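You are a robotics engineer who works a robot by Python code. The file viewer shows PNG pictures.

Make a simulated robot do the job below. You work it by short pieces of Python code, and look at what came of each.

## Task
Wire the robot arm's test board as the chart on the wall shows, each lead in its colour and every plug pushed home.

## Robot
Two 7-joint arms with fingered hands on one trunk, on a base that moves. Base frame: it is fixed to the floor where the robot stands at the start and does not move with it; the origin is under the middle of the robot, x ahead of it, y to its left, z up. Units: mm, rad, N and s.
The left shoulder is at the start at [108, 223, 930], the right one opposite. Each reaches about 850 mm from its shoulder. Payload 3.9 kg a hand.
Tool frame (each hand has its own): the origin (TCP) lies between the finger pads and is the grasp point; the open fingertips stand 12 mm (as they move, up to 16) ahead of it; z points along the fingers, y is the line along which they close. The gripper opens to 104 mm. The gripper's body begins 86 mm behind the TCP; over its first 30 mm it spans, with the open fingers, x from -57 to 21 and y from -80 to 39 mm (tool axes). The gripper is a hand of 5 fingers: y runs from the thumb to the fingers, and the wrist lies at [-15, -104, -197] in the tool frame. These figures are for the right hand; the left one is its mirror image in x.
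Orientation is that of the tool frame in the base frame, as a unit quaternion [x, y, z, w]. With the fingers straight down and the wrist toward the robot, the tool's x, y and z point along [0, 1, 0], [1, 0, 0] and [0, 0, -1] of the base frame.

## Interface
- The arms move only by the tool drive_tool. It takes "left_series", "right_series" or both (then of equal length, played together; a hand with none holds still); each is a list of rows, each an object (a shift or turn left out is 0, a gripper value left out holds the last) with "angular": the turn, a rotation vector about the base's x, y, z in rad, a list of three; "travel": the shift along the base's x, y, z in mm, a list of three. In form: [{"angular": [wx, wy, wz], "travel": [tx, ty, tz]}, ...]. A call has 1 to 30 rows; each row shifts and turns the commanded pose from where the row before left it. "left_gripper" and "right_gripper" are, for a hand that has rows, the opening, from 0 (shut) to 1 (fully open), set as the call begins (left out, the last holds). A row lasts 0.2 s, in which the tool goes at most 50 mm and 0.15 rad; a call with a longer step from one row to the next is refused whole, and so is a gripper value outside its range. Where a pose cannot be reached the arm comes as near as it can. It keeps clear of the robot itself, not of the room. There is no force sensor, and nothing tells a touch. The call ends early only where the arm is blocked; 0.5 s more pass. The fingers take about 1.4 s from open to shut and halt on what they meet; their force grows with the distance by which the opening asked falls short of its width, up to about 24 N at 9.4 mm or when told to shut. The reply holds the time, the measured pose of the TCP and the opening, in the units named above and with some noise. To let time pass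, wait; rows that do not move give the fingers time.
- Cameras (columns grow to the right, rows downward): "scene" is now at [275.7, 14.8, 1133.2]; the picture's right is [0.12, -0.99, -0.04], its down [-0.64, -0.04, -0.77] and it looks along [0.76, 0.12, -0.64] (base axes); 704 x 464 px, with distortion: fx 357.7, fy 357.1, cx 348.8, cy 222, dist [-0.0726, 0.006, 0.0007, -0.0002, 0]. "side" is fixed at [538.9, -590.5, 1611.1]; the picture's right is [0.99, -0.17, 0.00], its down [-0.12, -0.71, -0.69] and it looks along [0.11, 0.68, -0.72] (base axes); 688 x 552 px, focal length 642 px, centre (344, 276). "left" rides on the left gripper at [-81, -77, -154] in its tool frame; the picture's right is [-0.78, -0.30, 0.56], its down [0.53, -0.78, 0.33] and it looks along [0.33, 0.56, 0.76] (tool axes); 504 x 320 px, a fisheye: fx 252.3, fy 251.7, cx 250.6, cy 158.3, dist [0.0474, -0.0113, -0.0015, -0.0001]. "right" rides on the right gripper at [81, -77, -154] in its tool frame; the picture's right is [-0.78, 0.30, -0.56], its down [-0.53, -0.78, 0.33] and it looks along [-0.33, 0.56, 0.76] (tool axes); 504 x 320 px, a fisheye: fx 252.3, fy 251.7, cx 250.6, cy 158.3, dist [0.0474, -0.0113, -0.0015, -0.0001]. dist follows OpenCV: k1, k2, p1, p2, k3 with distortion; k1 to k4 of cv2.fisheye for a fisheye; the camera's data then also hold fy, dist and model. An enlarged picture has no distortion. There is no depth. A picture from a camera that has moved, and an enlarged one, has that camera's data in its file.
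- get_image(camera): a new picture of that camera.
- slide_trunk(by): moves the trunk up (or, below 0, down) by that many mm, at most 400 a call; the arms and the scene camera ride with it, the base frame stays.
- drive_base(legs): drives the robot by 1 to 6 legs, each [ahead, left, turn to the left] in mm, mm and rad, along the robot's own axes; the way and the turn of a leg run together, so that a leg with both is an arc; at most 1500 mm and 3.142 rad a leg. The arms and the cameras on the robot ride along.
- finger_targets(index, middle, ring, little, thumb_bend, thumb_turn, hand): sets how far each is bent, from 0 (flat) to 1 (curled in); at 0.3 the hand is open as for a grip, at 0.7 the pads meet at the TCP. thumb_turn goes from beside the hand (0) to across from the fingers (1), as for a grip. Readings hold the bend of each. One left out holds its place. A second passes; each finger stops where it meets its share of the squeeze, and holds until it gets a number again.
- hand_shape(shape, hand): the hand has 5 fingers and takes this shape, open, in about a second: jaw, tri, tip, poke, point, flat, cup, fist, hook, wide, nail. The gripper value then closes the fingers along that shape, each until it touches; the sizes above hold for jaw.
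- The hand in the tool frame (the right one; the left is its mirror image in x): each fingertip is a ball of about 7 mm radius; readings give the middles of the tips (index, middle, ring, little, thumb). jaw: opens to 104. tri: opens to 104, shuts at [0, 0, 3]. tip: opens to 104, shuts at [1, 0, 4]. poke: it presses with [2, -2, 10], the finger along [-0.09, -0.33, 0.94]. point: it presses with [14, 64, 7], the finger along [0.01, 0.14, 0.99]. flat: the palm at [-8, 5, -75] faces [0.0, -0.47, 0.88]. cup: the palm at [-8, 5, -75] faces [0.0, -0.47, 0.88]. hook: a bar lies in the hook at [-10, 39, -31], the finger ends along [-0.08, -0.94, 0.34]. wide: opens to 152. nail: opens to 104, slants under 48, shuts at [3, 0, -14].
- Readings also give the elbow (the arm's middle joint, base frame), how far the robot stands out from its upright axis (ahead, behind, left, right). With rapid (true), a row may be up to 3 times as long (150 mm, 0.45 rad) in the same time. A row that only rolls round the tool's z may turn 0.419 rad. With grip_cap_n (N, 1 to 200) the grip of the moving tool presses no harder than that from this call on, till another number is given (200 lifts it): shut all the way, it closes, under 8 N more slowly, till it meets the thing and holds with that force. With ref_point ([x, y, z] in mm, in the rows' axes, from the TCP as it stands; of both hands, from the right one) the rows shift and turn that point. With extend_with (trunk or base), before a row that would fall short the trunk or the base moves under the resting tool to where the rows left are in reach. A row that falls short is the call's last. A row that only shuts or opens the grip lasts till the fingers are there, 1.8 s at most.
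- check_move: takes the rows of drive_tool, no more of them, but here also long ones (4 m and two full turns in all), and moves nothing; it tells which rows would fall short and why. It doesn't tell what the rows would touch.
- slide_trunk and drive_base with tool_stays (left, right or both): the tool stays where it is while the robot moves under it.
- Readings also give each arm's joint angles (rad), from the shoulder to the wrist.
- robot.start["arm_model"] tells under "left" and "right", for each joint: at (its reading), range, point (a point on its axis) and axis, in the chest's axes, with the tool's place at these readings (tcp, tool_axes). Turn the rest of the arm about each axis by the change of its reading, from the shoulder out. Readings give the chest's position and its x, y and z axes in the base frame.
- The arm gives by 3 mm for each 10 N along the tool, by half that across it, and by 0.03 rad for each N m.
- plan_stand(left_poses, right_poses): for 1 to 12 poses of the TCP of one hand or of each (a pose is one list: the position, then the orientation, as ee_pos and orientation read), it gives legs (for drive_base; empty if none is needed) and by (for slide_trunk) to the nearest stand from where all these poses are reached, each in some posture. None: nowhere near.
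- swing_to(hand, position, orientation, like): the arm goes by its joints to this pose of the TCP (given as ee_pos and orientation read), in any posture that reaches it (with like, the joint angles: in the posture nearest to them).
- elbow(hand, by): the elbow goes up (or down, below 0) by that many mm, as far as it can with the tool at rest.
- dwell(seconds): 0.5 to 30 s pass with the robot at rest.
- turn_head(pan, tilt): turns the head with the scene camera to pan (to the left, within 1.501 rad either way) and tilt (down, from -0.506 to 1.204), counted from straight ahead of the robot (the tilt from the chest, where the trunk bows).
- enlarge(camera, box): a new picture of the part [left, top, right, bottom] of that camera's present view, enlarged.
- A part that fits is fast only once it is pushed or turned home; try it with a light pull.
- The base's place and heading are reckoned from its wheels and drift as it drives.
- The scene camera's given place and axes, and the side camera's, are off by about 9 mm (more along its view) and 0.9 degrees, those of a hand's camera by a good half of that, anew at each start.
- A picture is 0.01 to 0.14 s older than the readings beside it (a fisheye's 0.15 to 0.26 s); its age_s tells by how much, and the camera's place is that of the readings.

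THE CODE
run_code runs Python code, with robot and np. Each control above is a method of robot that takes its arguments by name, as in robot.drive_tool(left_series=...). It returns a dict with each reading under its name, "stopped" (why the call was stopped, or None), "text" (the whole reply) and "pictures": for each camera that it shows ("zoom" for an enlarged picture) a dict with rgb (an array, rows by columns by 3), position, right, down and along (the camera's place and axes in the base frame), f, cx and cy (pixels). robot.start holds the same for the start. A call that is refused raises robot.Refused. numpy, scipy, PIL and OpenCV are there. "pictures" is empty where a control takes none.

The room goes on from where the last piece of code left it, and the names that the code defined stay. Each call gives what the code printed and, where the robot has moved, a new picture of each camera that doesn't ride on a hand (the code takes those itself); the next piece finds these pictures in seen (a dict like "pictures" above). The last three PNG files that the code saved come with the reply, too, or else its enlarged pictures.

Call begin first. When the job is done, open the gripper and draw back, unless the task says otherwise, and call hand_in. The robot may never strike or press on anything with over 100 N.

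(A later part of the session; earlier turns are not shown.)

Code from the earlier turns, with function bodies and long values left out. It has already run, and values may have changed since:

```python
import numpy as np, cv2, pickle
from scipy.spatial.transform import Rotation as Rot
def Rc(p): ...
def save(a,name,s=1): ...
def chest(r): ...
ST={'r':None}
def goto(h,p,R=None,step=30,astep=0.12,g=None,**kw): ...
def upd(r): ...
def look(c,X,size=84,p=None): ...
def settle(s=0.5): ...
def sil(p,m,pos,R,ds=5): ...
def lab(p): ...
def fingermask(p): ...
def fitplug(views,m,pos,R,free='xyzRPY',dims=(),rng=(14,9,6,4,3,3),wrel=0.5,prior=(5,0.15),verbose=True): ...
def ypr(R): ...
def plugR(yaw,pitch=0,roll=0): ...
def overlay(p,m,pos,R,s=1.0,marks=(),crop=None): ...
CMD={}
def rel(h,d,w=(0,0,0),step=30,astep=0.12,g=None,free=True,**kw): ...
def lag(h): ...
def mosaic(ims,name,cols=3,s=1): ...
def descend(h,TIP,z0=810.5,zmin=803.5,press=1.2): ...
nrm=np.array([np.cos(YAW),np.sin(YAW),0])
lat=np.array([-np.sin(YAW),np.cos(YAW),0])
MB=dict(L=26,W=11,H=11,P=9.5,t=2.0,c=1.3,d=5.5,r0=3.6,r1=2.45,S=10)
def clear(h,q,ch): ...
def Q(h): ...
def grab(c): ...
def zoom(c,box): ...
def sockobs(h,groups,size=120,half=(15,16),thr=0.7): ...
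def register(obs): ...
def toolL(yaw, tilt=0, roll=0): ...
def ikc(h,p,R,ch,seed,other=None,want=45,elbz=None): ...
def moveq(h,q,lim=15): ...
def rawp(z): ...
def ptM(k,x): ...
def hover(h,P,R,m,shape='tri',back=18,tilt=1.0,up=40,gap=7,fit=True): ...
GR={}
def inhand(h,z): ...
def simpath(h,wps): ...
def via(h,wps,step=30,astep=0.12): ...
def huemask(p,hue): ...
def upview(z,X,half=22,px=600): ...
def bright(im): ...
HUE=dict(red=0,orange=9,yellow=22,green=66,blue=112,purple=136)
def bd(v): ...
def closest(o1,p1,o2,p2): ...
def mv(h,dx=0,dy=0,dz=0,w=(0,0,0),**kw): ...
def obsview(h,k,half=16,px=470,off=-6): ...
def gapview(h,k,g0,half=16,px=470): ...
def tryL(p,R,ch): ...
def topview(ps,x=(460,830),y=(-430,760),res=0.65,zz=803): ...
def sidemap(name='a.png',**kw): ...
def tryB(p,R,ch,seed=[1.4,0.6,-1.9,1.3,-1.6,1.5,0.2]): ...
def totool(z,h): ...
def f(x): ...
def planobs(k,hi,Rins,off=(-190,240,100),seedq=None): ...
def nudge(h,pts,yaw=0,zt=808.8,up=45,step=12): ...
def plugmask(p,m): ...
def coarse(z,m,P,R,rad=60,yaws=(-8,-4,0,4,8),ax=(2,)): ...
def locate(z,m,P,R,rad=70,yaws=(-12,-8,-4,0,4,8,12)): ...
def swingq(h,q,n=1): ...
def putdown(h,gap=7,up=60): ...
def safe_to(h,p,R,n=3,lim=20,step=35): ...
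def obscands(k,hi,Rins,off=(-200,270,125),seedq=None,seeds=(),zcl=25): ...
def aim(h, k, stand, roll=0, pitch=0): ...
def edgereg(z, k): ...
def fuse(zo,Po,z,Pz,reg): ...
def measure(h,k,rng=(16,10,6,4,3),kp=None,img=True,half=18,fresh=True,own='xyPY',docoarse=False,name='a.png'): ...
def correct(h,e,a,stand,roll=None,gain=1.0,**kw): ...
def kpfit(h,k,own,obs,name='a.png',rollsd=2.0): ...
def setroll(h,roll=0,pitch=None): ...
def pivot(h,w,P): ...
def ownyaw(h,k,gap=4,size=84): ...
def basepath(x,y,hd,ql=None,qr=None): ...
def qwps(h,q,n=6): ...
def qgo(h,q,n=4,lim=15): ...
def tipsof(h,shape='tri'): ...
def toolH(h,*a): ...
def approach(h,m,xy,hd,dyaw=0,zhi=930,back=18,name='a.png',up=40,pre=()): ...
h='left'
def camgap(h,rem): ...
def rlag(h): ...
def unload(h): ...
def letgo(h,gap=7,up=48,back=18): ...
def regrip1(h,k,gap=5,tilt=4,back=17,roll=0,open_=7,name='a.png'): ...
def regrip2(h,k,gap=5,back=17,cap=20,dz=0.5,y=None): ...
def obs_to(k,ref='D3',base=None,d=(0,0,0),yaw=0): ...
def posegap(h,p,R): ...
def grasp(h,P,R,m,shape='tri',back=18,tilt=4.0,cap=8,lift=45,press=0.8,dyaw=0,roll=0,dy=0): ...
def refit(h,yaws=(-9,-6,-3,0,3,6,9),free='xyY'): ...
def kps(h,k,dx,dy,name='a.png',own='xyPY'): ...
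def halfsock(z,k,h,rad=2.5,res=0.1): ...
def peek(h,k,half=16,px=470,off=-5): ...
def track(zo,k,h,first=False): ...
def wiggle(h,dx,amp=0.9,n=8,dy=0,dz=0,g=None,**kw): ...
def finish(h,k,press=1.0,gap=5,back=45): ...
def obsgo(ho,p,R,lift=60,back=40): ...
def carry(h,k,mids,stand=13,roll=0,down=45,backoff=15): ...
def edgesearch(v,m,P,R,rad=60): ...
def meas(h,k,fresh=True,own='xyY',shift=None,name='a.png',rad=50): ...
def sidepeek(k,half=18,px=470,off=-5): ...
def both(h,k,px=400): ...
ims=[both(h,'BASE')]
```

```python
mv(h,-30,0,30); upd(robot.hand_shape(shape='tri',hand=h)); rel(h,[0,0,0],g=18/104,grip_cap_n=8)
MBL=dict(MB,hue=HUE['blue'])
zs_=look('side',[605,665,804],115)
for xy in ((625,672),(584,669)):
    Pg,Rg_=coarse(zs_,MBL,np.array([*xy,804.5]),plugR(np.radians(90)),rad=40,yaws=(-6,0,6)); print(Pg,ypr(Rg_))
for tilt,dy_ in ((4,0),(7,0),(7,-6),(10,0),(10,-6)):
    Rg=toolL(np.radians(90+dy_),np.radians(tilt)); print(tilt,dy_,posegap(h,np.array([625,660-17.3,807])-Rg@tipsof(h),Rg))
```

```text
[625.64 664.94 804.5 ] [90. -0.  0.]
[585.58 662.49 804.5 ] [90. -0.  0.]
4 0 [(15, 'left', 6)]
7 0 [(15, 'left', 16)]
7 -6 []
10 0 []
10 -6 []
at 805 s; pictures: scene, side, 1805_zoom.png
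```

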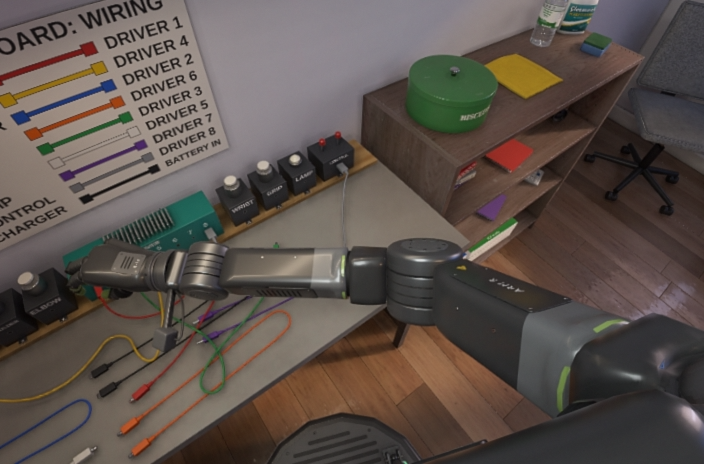

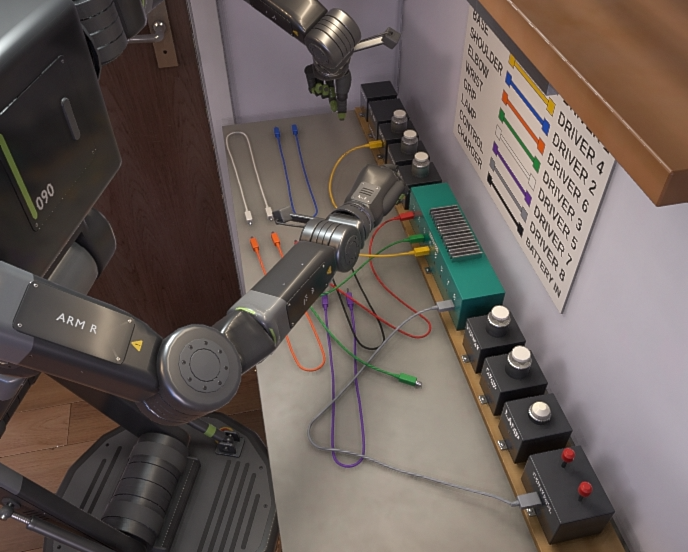

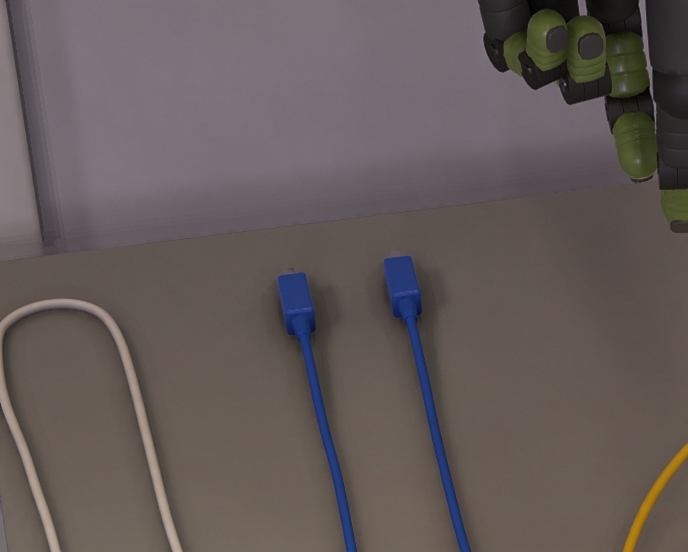

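```python
def approach(h,m,xy,hd,dyaw=0,zhi=930,back=18,name='a.png',up=40,pre=(),tilt=4,rad=70):
    P0=np.array([xy[0],xy[1],799+m['H']/2]); R0=plugR(np.radians(hd)); Rg=toolH(h,np.radians(hd+dyaw),np.radians(tilt)); gp=P0+R0@[-back-6,0,0]
    p1=np.r_[gp[:2],zhi]; p2=np.r_[gp[:2],808+up]-Rg@tipsof(h); wps=list(pre)+[(p1,Rg),(p2,Rg)]
    if not simpath(h,wps): raise RuntimeError('path')
    rel(h,[0,0,0],g=(m['W']+7)/104); via(h,wps,step=35,astep=0.14); settle(); z=look(h,P0+R0@[-12,0,0],84)
    P1,R1=locate(z,m,P0,R0,rad=rad); zz=look(h,P0+R0@[-20,0,0],170); GR['z']=z
    mosaic([overlay(dict(z,rgb=bright(z['rgb'])),m,P1,R1),bright(zz['rgb'])],name); print(Q(h),clear(h,Q(h),chest(ST['r']))); return P1,R1
OBS_BASE=[CMD['right'][0].copy(),CMD['right'][1].copy()]
p,R=obs_to('D2',d=-lat*80+[0,0,5]); obsgo('right',p,R,lift=35)
P1,R1=approach(h,MBL,(626,658),90,tilt=7,dyaw=-3)
```

```text
[(129, (98, 'boxes'), np.float64(0.0)), (177, (143, 'boxes'), np.float64(0.0)), (403, (87, 'boxes'), np.float64(0.0))] [ 1.42  0.43 -2.15  1.36  1.12  0.38  0.35] ['every row is in reach']
[ 1.35  0.48 -2.01  1.37  0.89  0.31  0.48] (np.float64(41.749826373061296), 'boxes')
[(443, (28, 'left'), np.float64(0.0)), (528, (29, 'left'), np.float64(0.0))] [ 1.5   1.47 -2.14  1.24 -1.44  1.61  0.07] ['every row is in reach']
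fit n 116 inl 0.93 pos [626.2  661.17 804.5 ] ypr [90.42 -0.    0.  ] {}
[ 1.38  1.47 -2.01  1.24 -1.45  1.61  0.08] (np.float64(28.452532346452017), 'left')
at 812 s; pictures: scene, side, a.png
```

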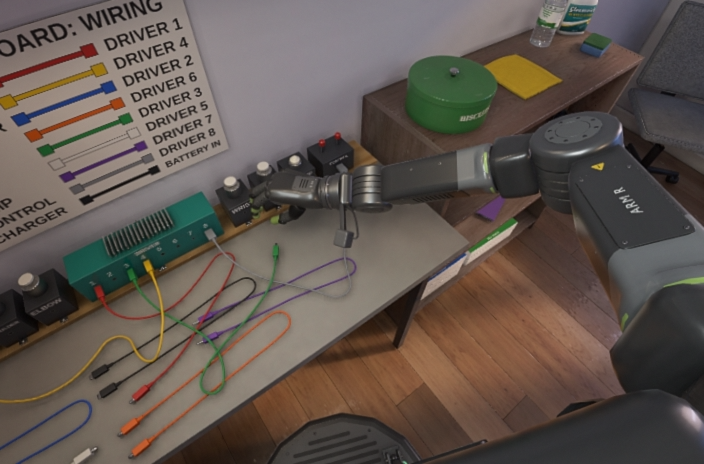

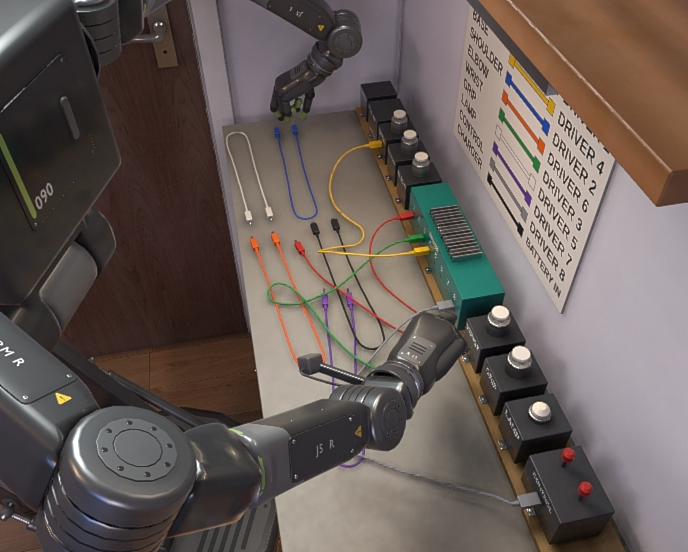

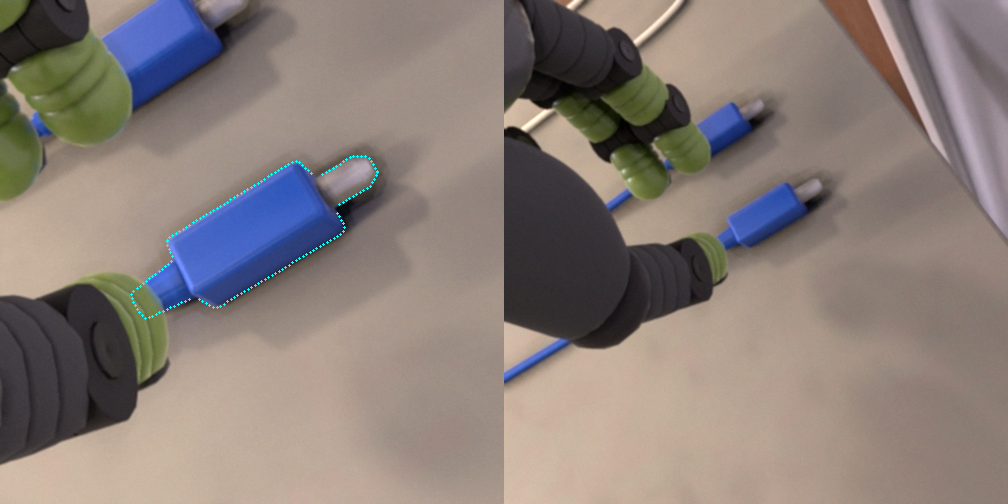

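```python
def grasp(h,P,R,m,shape='tri',back=17.3,tilt=4.0,cap=8,lift=45,press=0.8,dyaw=0,roll=0,dy=0,name='a.png'):
    yaw=np.radians(ypr(R)[0]+dyaw); Rg=toolH(h,yaw,np.radians(tilt),np.radians(roll)); TIP=tipsof(h,shape)
    gp=P+R@[-back,dy,0]; gp[2]=828
    goto(h,gp-Rg@TIP,Rg); zc=descend(h,TIP,z0=811.5,zmin=805,press=press)
    rel(h,[0,0,0],g=0.0,grip_cap_n=cap); settle(); zb=look(h,P+R@[-12,0,0],84); sg=-1 if h=='left' else 1
    P2,R2=locate(zb,m,P,plugR(yaw+np.radians(3*sg)),rad=50,yaws=(-6,-3,0,3,6))
    GR[h]=dict(m=m,p=Rc(zb).T@(P2-zb['position']),R=Rc(zb).T@R2)
    print('width',ST['r'][h+'_width'])
    rel(h,[0,0,lift],step=10); im=refit(h)
    mosaic([overlay(dict(zb,rgb=bright(zb['rgb'])),m,P2,R2,1.25),im],name)
grasp(h,P1,R1,MBL,tilt=7,dyaw=-2)
```

```text
descend [(810.0, 0.1), (808.5, 0.2), (807.0, 1.5), (805.5, 2.8)] contact 808.4
fit n 85 inl 0.95 pos [626.48 659.68 804.5 ] ypr [86.81 -0.    0.  ] {}
width 8.7
fit n 39 inl 0.8 pos [628.7  660.17 847.58] ypr [77.12  0.04  0.01] {}
[ 16.3   27.56 200.14]
at 820 s; pictures: scene, side, a.png
```

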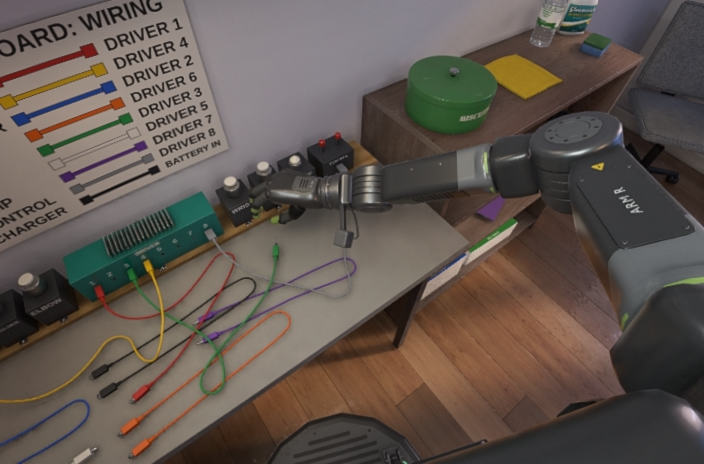

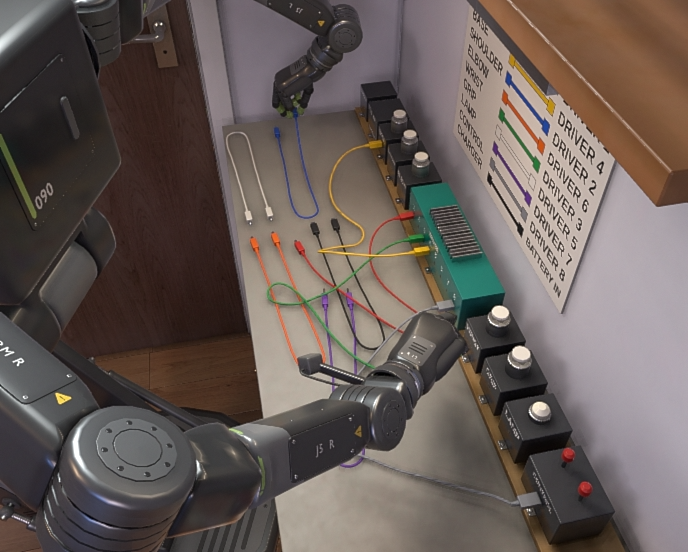

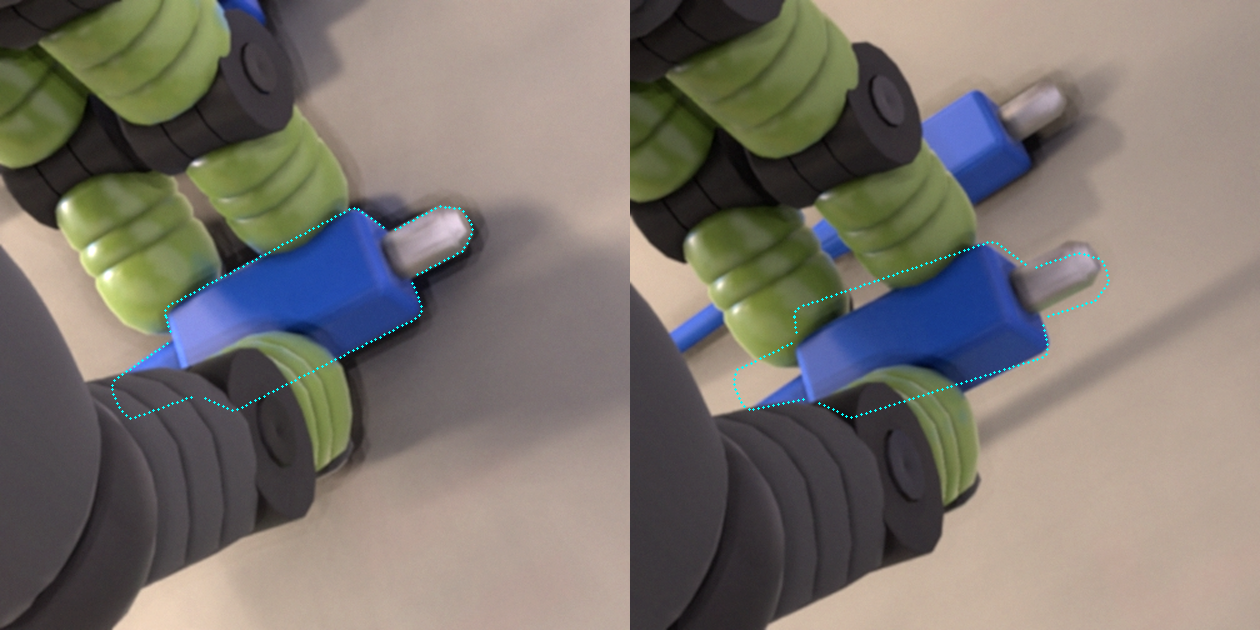

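```python
def fitscore(z,m,P,R):
    S,_=sil(z,m,P,R,ds=3); L=lab(z); fm=fingermask(z); H_,W_=fm.shape; s=0
    for i,a_,b_,t,pt,n in S:
        if not(5<pt[0]<W_-5 and 5<pt[1]<H_-5): continue
        q0=(pt-n*2).round().astype(int); q1=(pt+n*2).round().astype(int)
        g=np.linalg.norm(L[q0[1],q0[0]]-L[q1[1],q1[0]])
        if fm[int(pt[1]-n[1]*7),int(pt[0]-n[0]*7)] if (7<pt[0]<W_-7 and 7<pt[1]<H_-7) else False: continue
        s+=min(g,40)/40
    return s
def multifit(z,m,P,R,yaws=(-9,-4.5,0,4.5,9),free='xyY'):
    best=(-1,)
    for dy in yaws:
        R2=Rot.from_euler('z',np.radians(dy)).as_matrix()@R; c=P+R@[-5,0,0]; P2=c+R2@[5,0,0]
        try: P3,R3,_=fitplug([z],m,P2,R2,free=free,rng=(12,8,5,3,3),verbose=False)
        except Exception: continue
        s=fitscore(z,m,P3,R3)
        if s>best[0]: best=(s,P3,R3)
    print('multifit',round(best[0]),best[1],ypr(best[2]).round(1)); return best[1],best[2]
def refit(h,yaws=(-9,-4.5,0,4.5,9),free='xyY'):
    settle(); z=look(h,CMD[h][0]+CMD[h][1]@np.array([(8 if h=='right' else -8),0,6]),84); P,R=inhand(h,z); m=GR[h]['m']
    P2,R2=multifit(z,m,P,R,yaws,free); GR[h].update(p=Rc(z).T@(P2-z['position']),R=Rc(z).T@R2); print(GR[h]['p'])
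    return overlay(dict(z,rgb=bright(z['rgb'])),m,P2,R2,1.25)
def carry(h,k,mids,stand=13,roll=0,down=45,backoff=15):
    p,R=aim(h,k,stand,roll=np.radians(roll)); wps=list(mids)+[(p-nrm*backoff+[0,0,down],R),(p,R)]
    print('hand ypr',ypr(R@np.diag([-1,1,-1]) if h=='left' else R@np.diag([1,-1,-1])).round(1))
    if not simpath(h,wps): raise RuntimeError('path')
    via(h,wps[:-1],step=30); via(h,wps[-1:],step=12); GR['sk']=None
    return meas(h,k,rad=60)
save(refit(h,yaws=(0,4,8,12)),'b.png')
mids=[(np.array([620,600,940.]),toolL(np.radians(80),0.1)),(np.array([640,450,1000.]),toolL(np.radians(50),0.15)),(np.array([690,280,950.]),toolL(np.radians(15),0.1))]
e,a=carry(h,'D2',mids,stand=14,backoff=4,down=55)
```

```text
multifit 130 [627.99 659.76 847.4 ] [87.2  0.   0. ]
[ 15.79  27.16 200.64]
hand ypr [2.7 7.1 0.1]
[(528, (27, 'left'), np.float64(0.0)), (411, (68, 'left'), np.float64(0.0)), (236, (37, 'shelf'), np.float64(0.0)), (175, (38, 'shelf'), np.float64(0.0)), (148, (44, 'boxes'), np.float64(0.0))] [ 1.67  0.53 -2.35  1.54 -1.68  1.46 -0.1 ] ['every row is in reach']
sock 0.72 tip [-12.1   -1.07   1.78] ypr [-0.6 -0.  -0. ] own shift [-0.1  0.9  0.5] edge (2.9, 36, 42) w 7.9 depth 198.9
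at 828 s; pictures: scene, side, b.png, a.png
```

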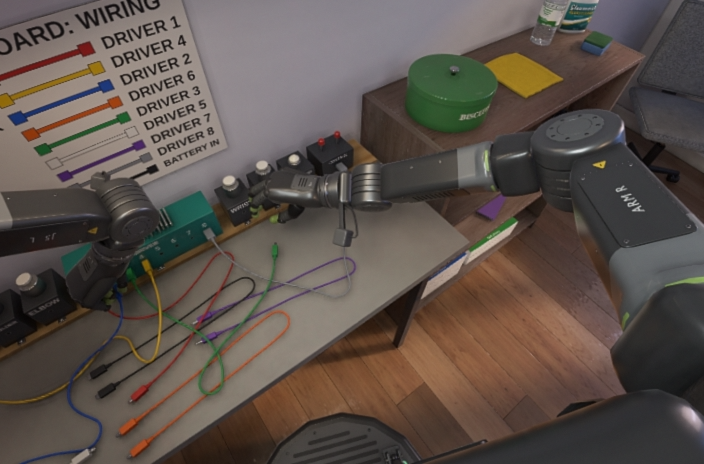

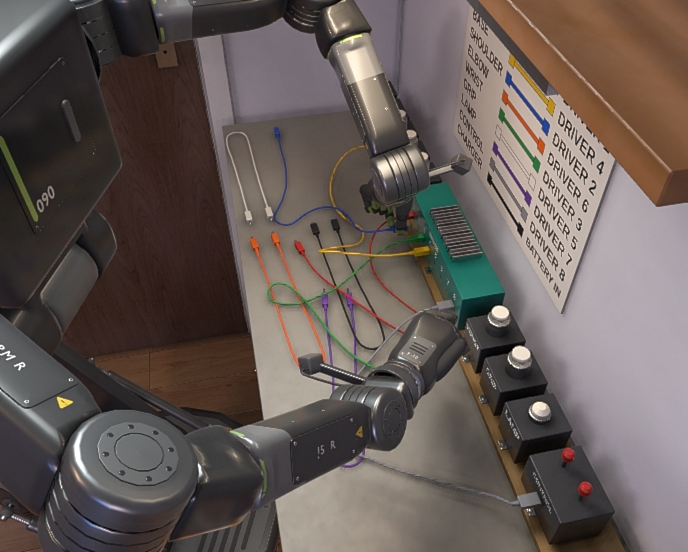

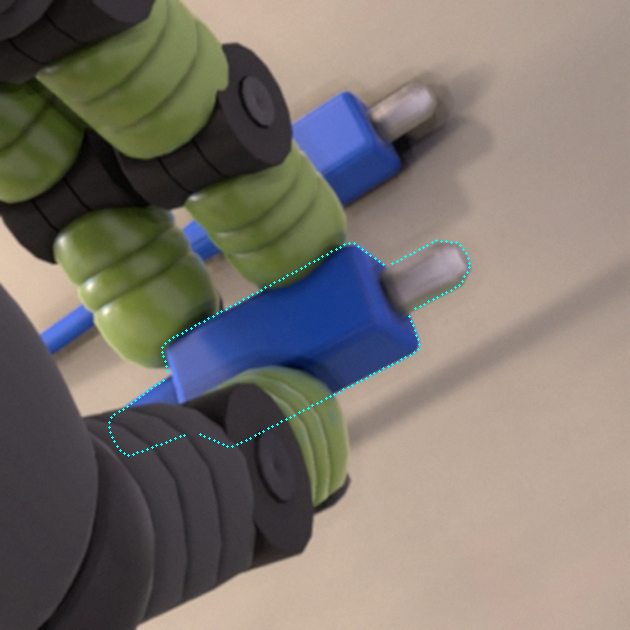

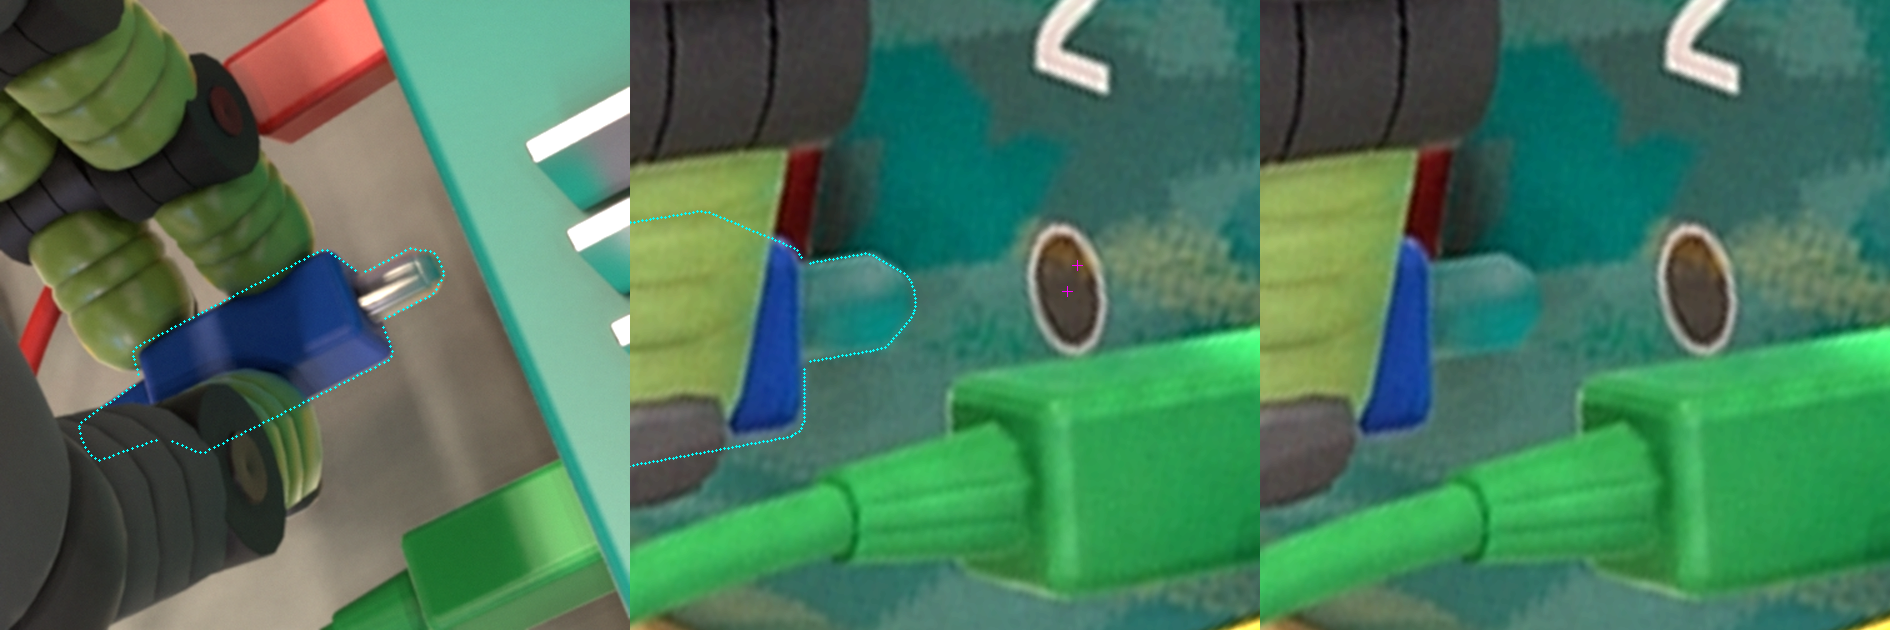

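```python
correct(h,e,a*[1,0,0],2.8); e,a=meas(h,'D2',rad=30,name='b.png'); mosaic([peek(h,'D2',half=14,px=630,off=-2),sidepeek('D2',px=630)],'a.png')
```

```text
sock 0.71 tip [-3.21 -1.46 -0.05] ypr [ 0.5 -0.2 -0.1] own shift [ 0. -0. -0.] edge (-0.0, 27, 42) w 8.5 depth 198.4
  lag [-0.9  1.2  0.8] w 8.7 s 0.72
at 830 s; pictures: scene, side, b.png, a.png
```

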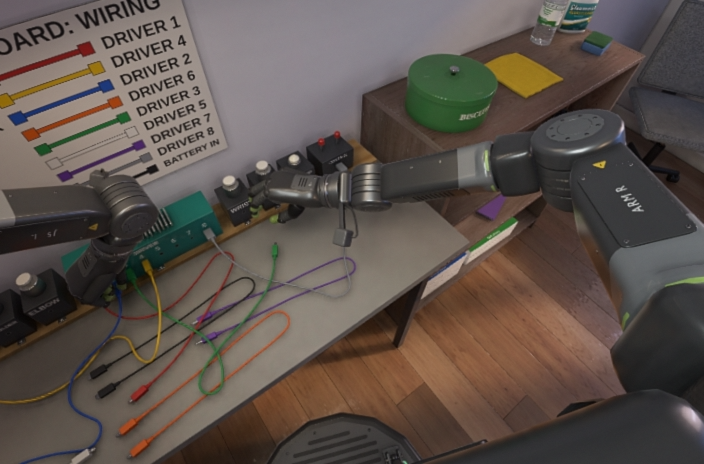

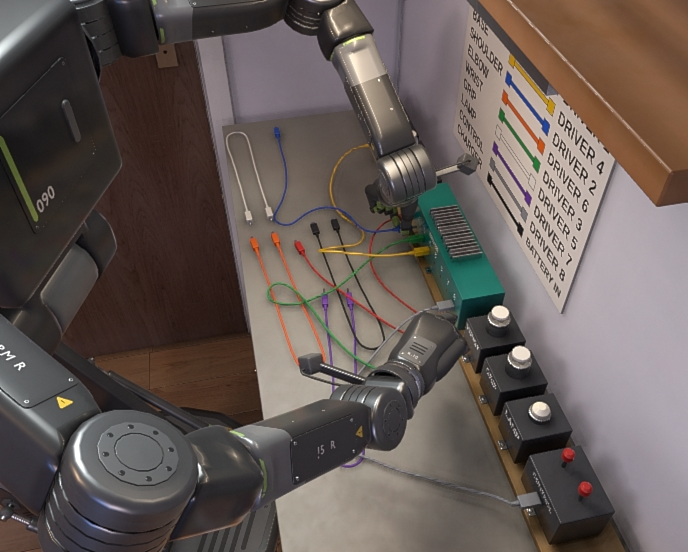

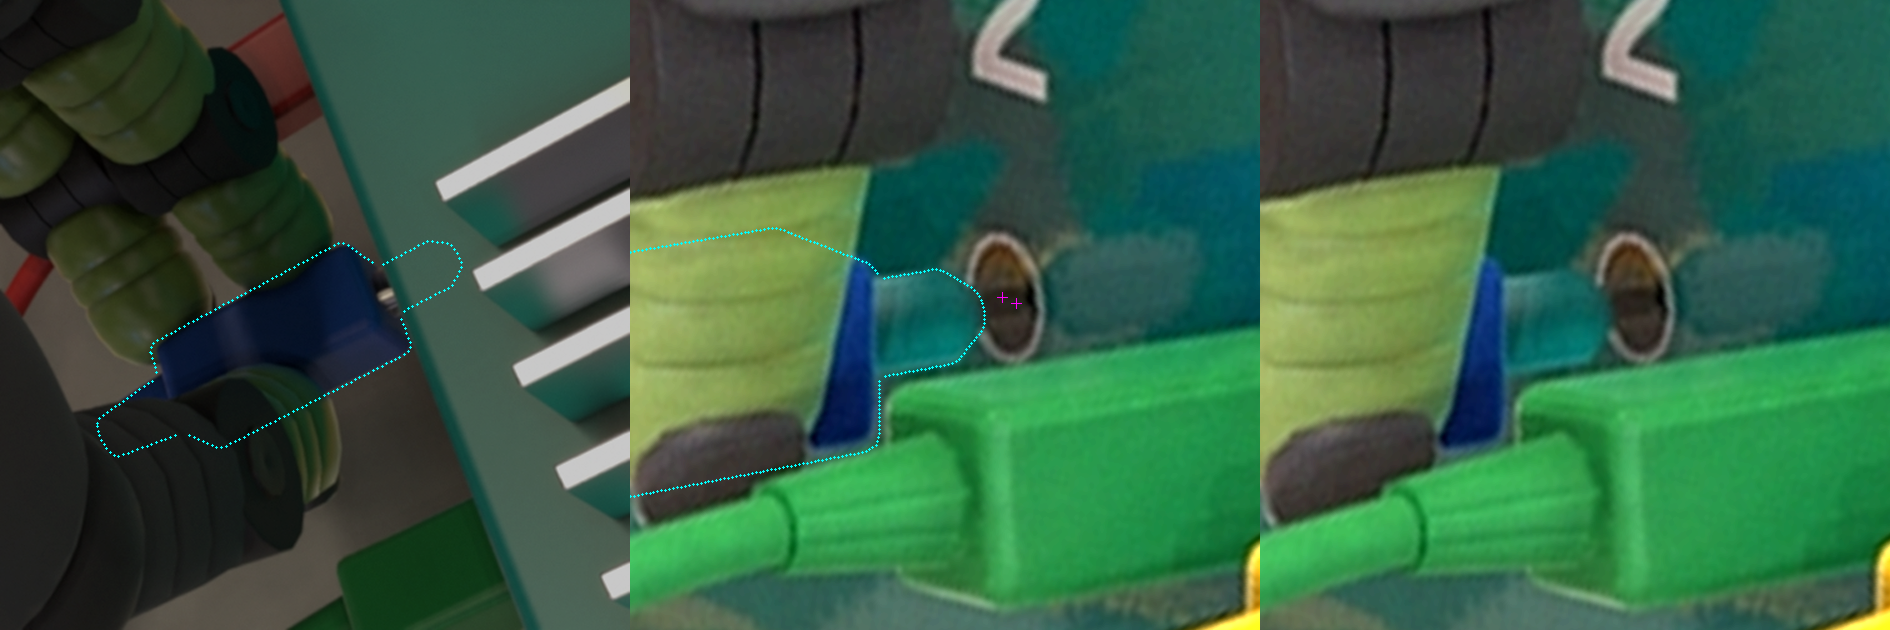

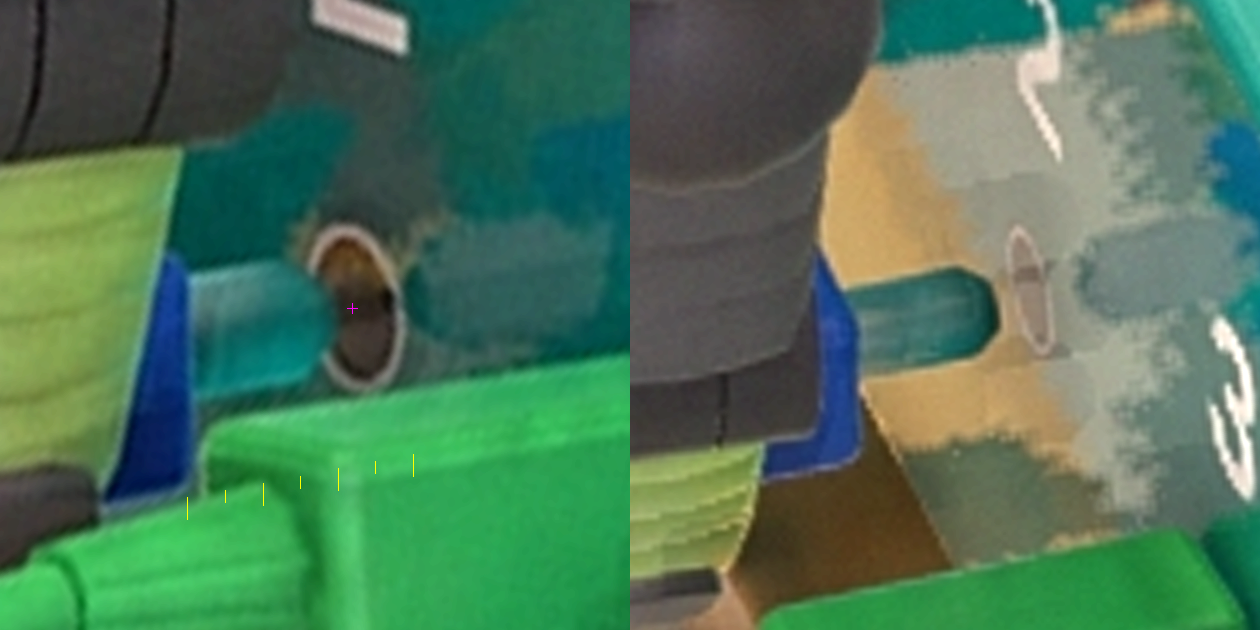

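```python
mv(h,3.5,0.3,0); ims=[both(h,'D2')]
wiggle(h,3,amp=0.6); ims.append(both(h,'D2'))
wiggle(h,2.5,amp=0.8,g=0.0,grip_cap_n=14); ims.append(both(h,'D2'))
wiggle(h,2.0,amp=0.8); ims.append(both(h,'D2'))
mosaic(ims,'a.png',cols=4)
```

```text
lag [-1.9 -0.7  1.1] w 8.7 s 0.66
  lag [-1.9 -1.1  1. ] w 7.1 s 0.60
  lag [-1.8 -0.6 -0. ] w 6.3 s 0.59
  lag [-2.1 -2.5 -0.1] w 5.9 s 0.61
at 838 s; pictures: scene, side, a.png
```

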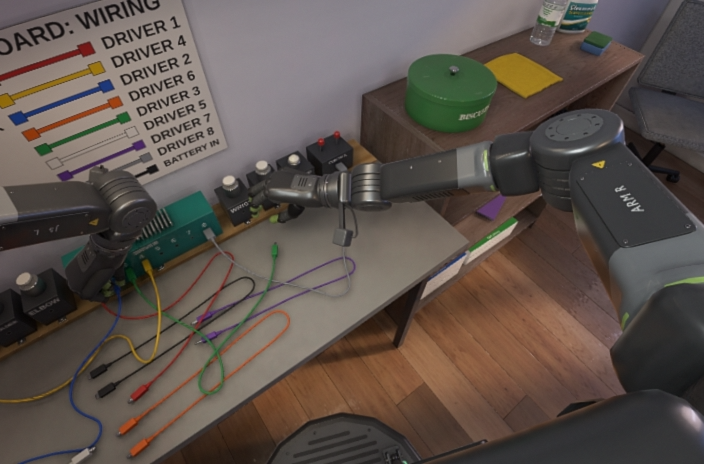

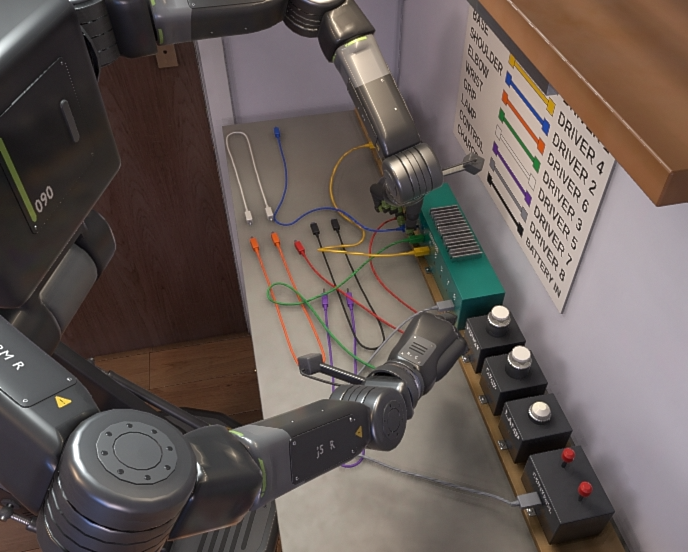

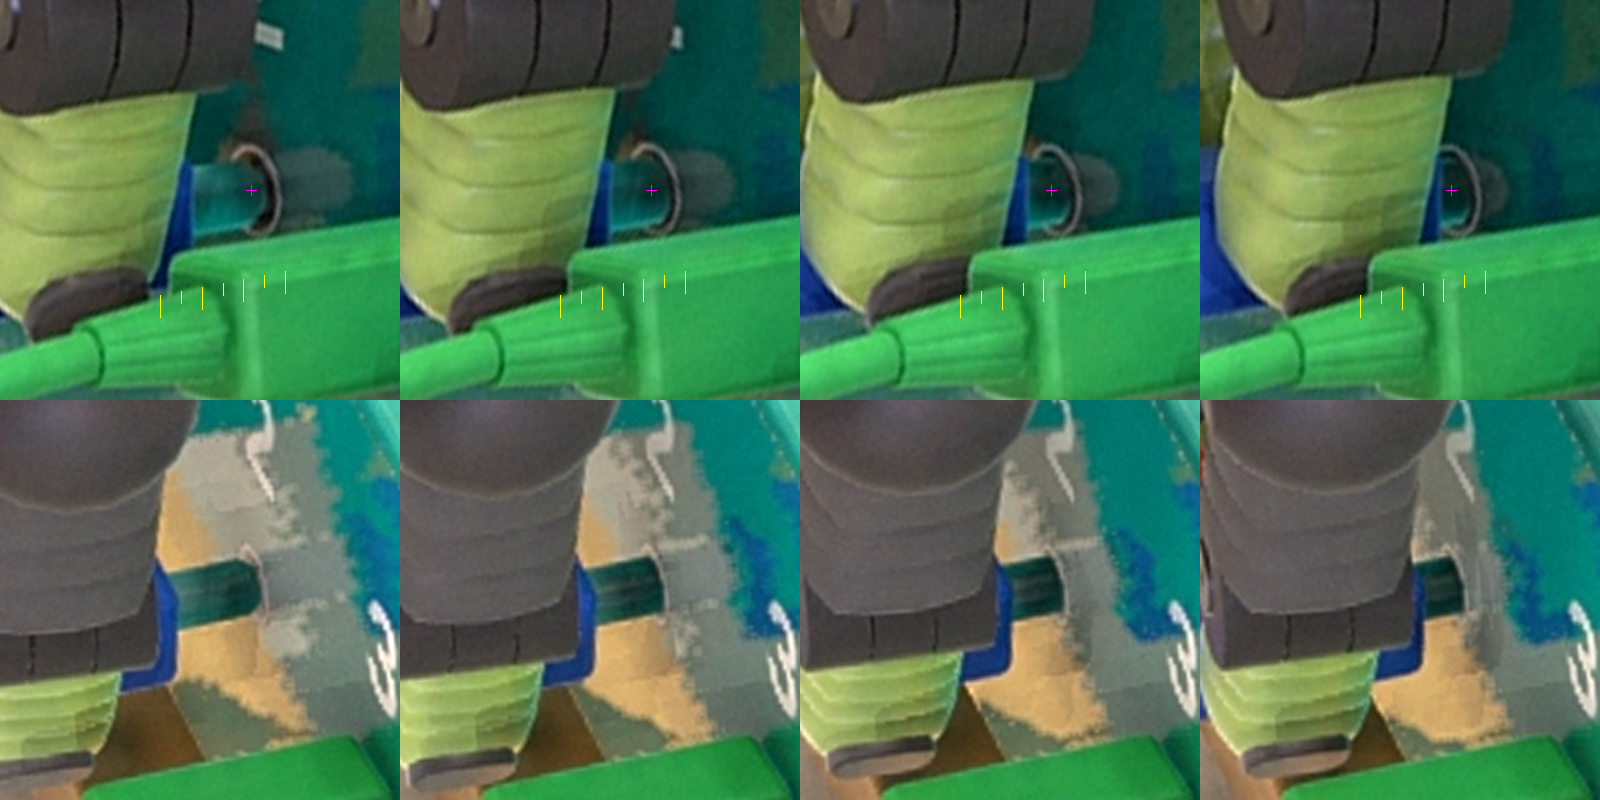

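```python
unload(h); mv(h,0,-0.8,0); letgo(h,gap=4); regrip1(h,'D2',gap=4.3,back=18,open_=4.5,name='a.png')
```

```text
plug [-9.1 -2.7  0. ] yaw -0.3 edge (1.5833333333333333, 42, 42)
  lag [-0.4  0.5 -1.4] w 13.5 s 0.52
at 850 s; pictures: scene, side, a.png
```

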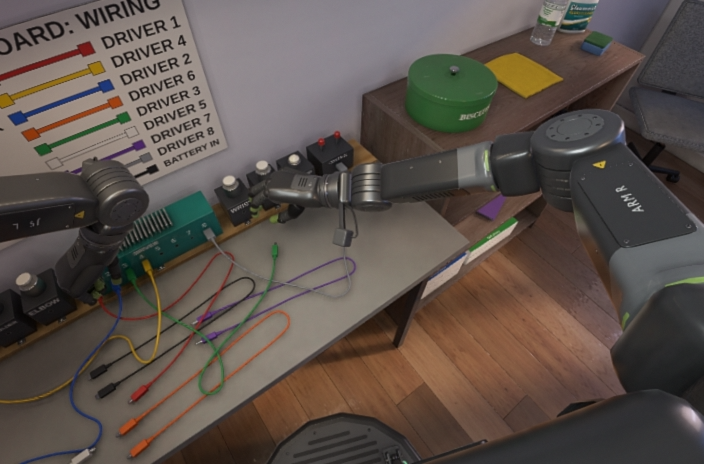

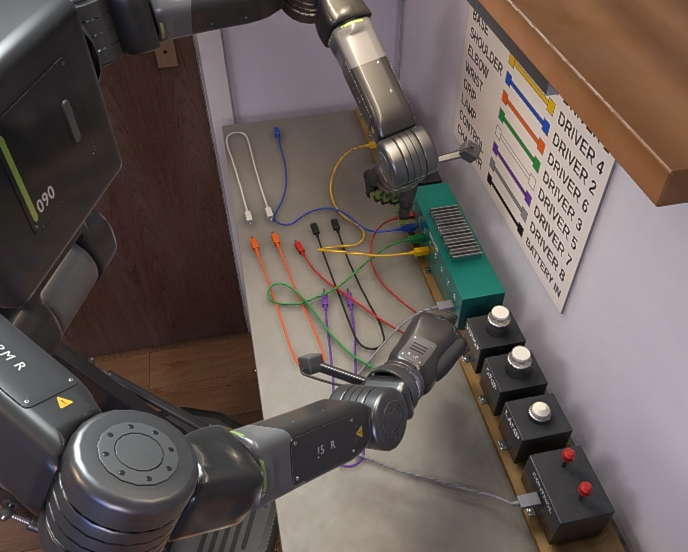

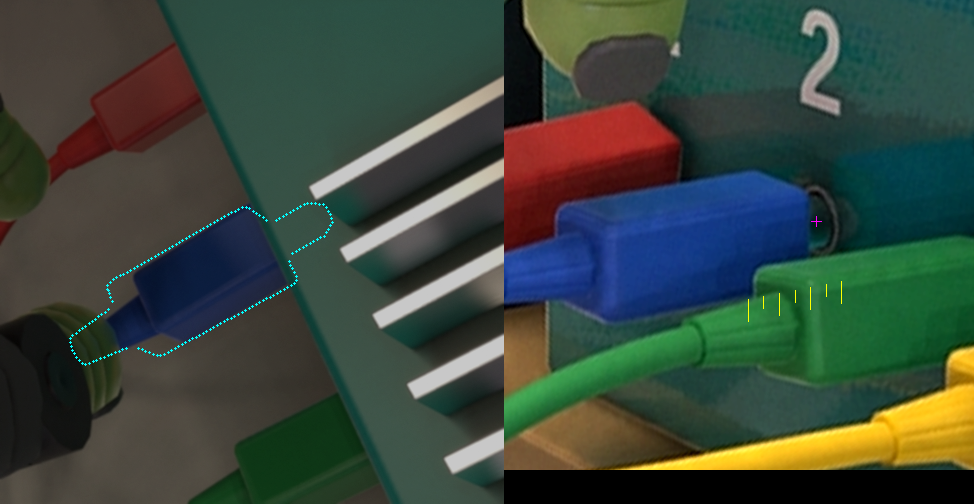

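```python
regrip2(h,'D2',gap=4.3+1.5,back=18,dz=2.5,cap=22,y=-2.4); ims=[both(h,'D2')]
wiggle(h,3,amp=0.6); ims.append(both(h,'D2'))
wiggle(h,2.5,amp=0.7); ims.append(both(h,'D2'))
wiggle(h,2.0,amp=0.7); ims.append(both(h,'D2'))
mosaic(ims,'a.png',cols=4)
```

```text
lag [-0.3 -0.5 -0.6] w 4.2 s 0.55
  lag [-2.   0.9  1. ] w 4.0 s 0.55
  lag [-4.5  0.5 -0.2] w 4.0 s 0.54
  lag [-2.8  0.5  0.3] w 3.9 s 0.09
at 861 s; pictures: scene, side, a.png
```

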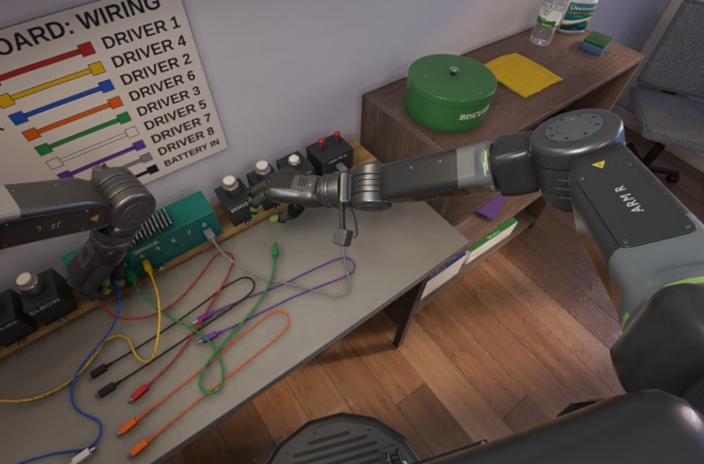

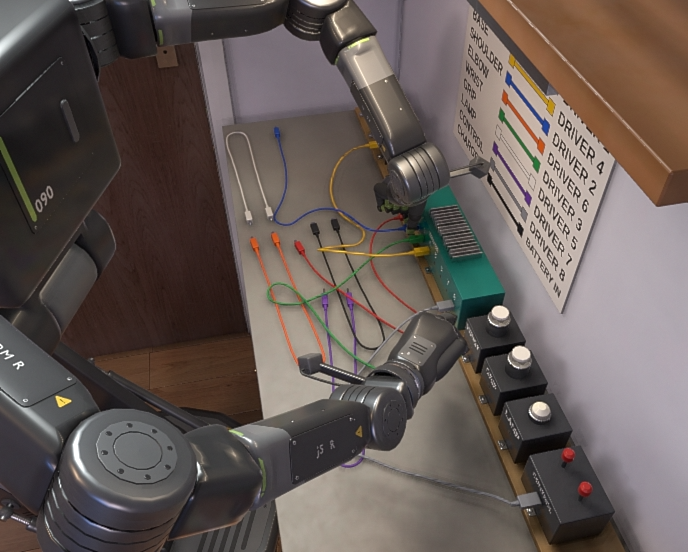

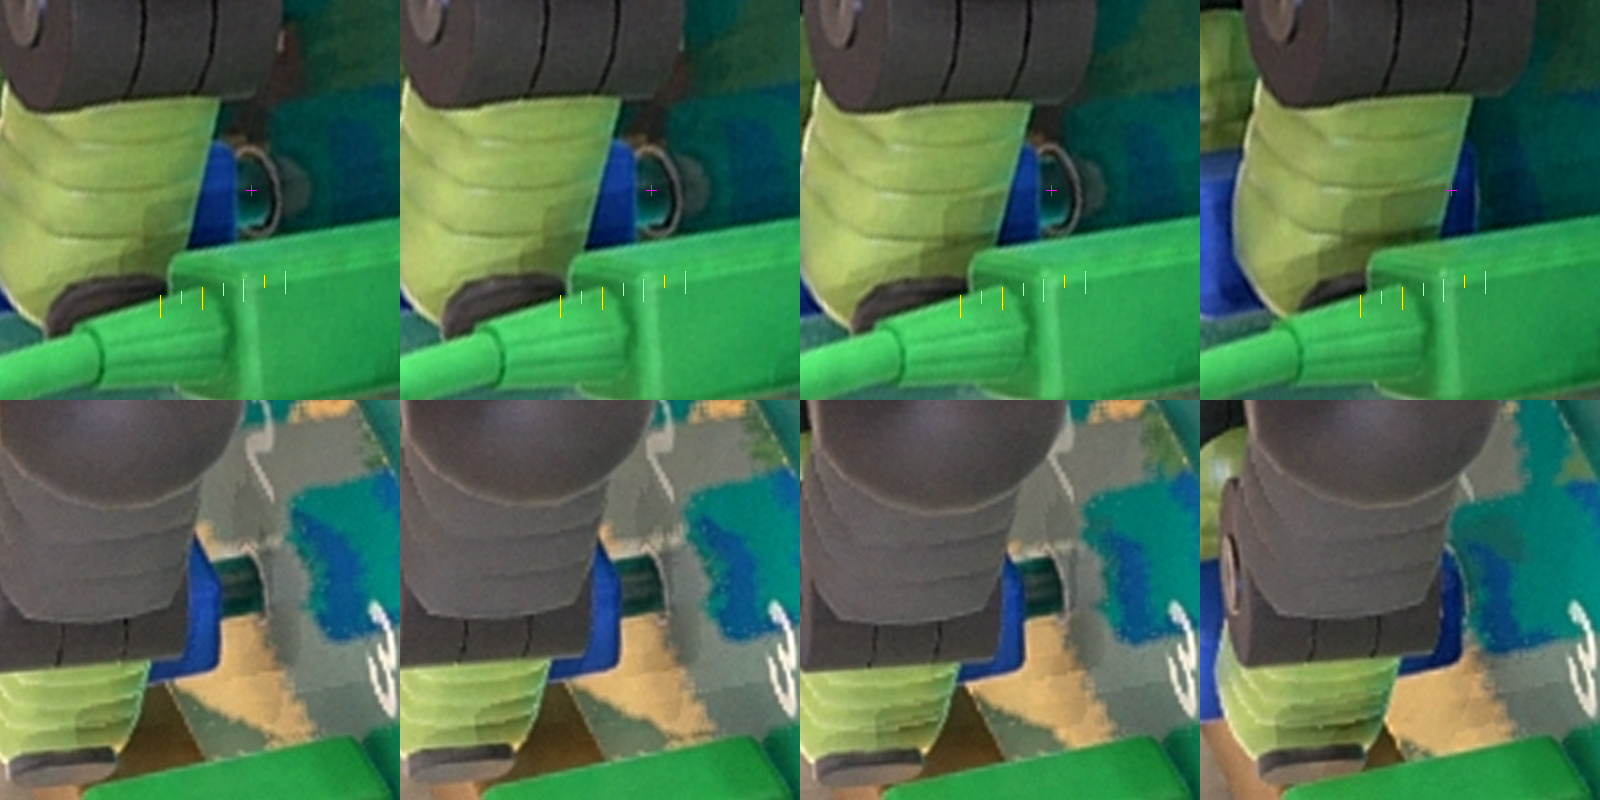

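```python
def finish(h,k,press=2.0,gap=5,back=35):
    ims=[]
    if press: wiggle(h,press,amp=0.5)
    ims.append(both(h,k)); l=np.clip(bd(lag(h))[0],-6,-2)
    mv(h,l-2.5); ims.append(both(h,k)); mv(h,1.8)
    letgo(h,gap=gap,up=55,back=back); ims.append(both(h,k)); ims.append(sidepeek(k,half=24,px=700,off=-8))
    mosaic(ims,'a.png',cols=4)
wiggle(h,1.5,amp=0.6); finish(h,'D2',press=1.5,gap=4)
```

```text
lag [-4.3 -0.2  0.1] w 4.2 s 0.27
  lag [ 0.3 -0.5 -0.3] w 4.1 s 0.08
  lag [0.4 0.3 1.1] w 13.4 s 0.16
at 872 s; pictures: scene, side, a.png
```

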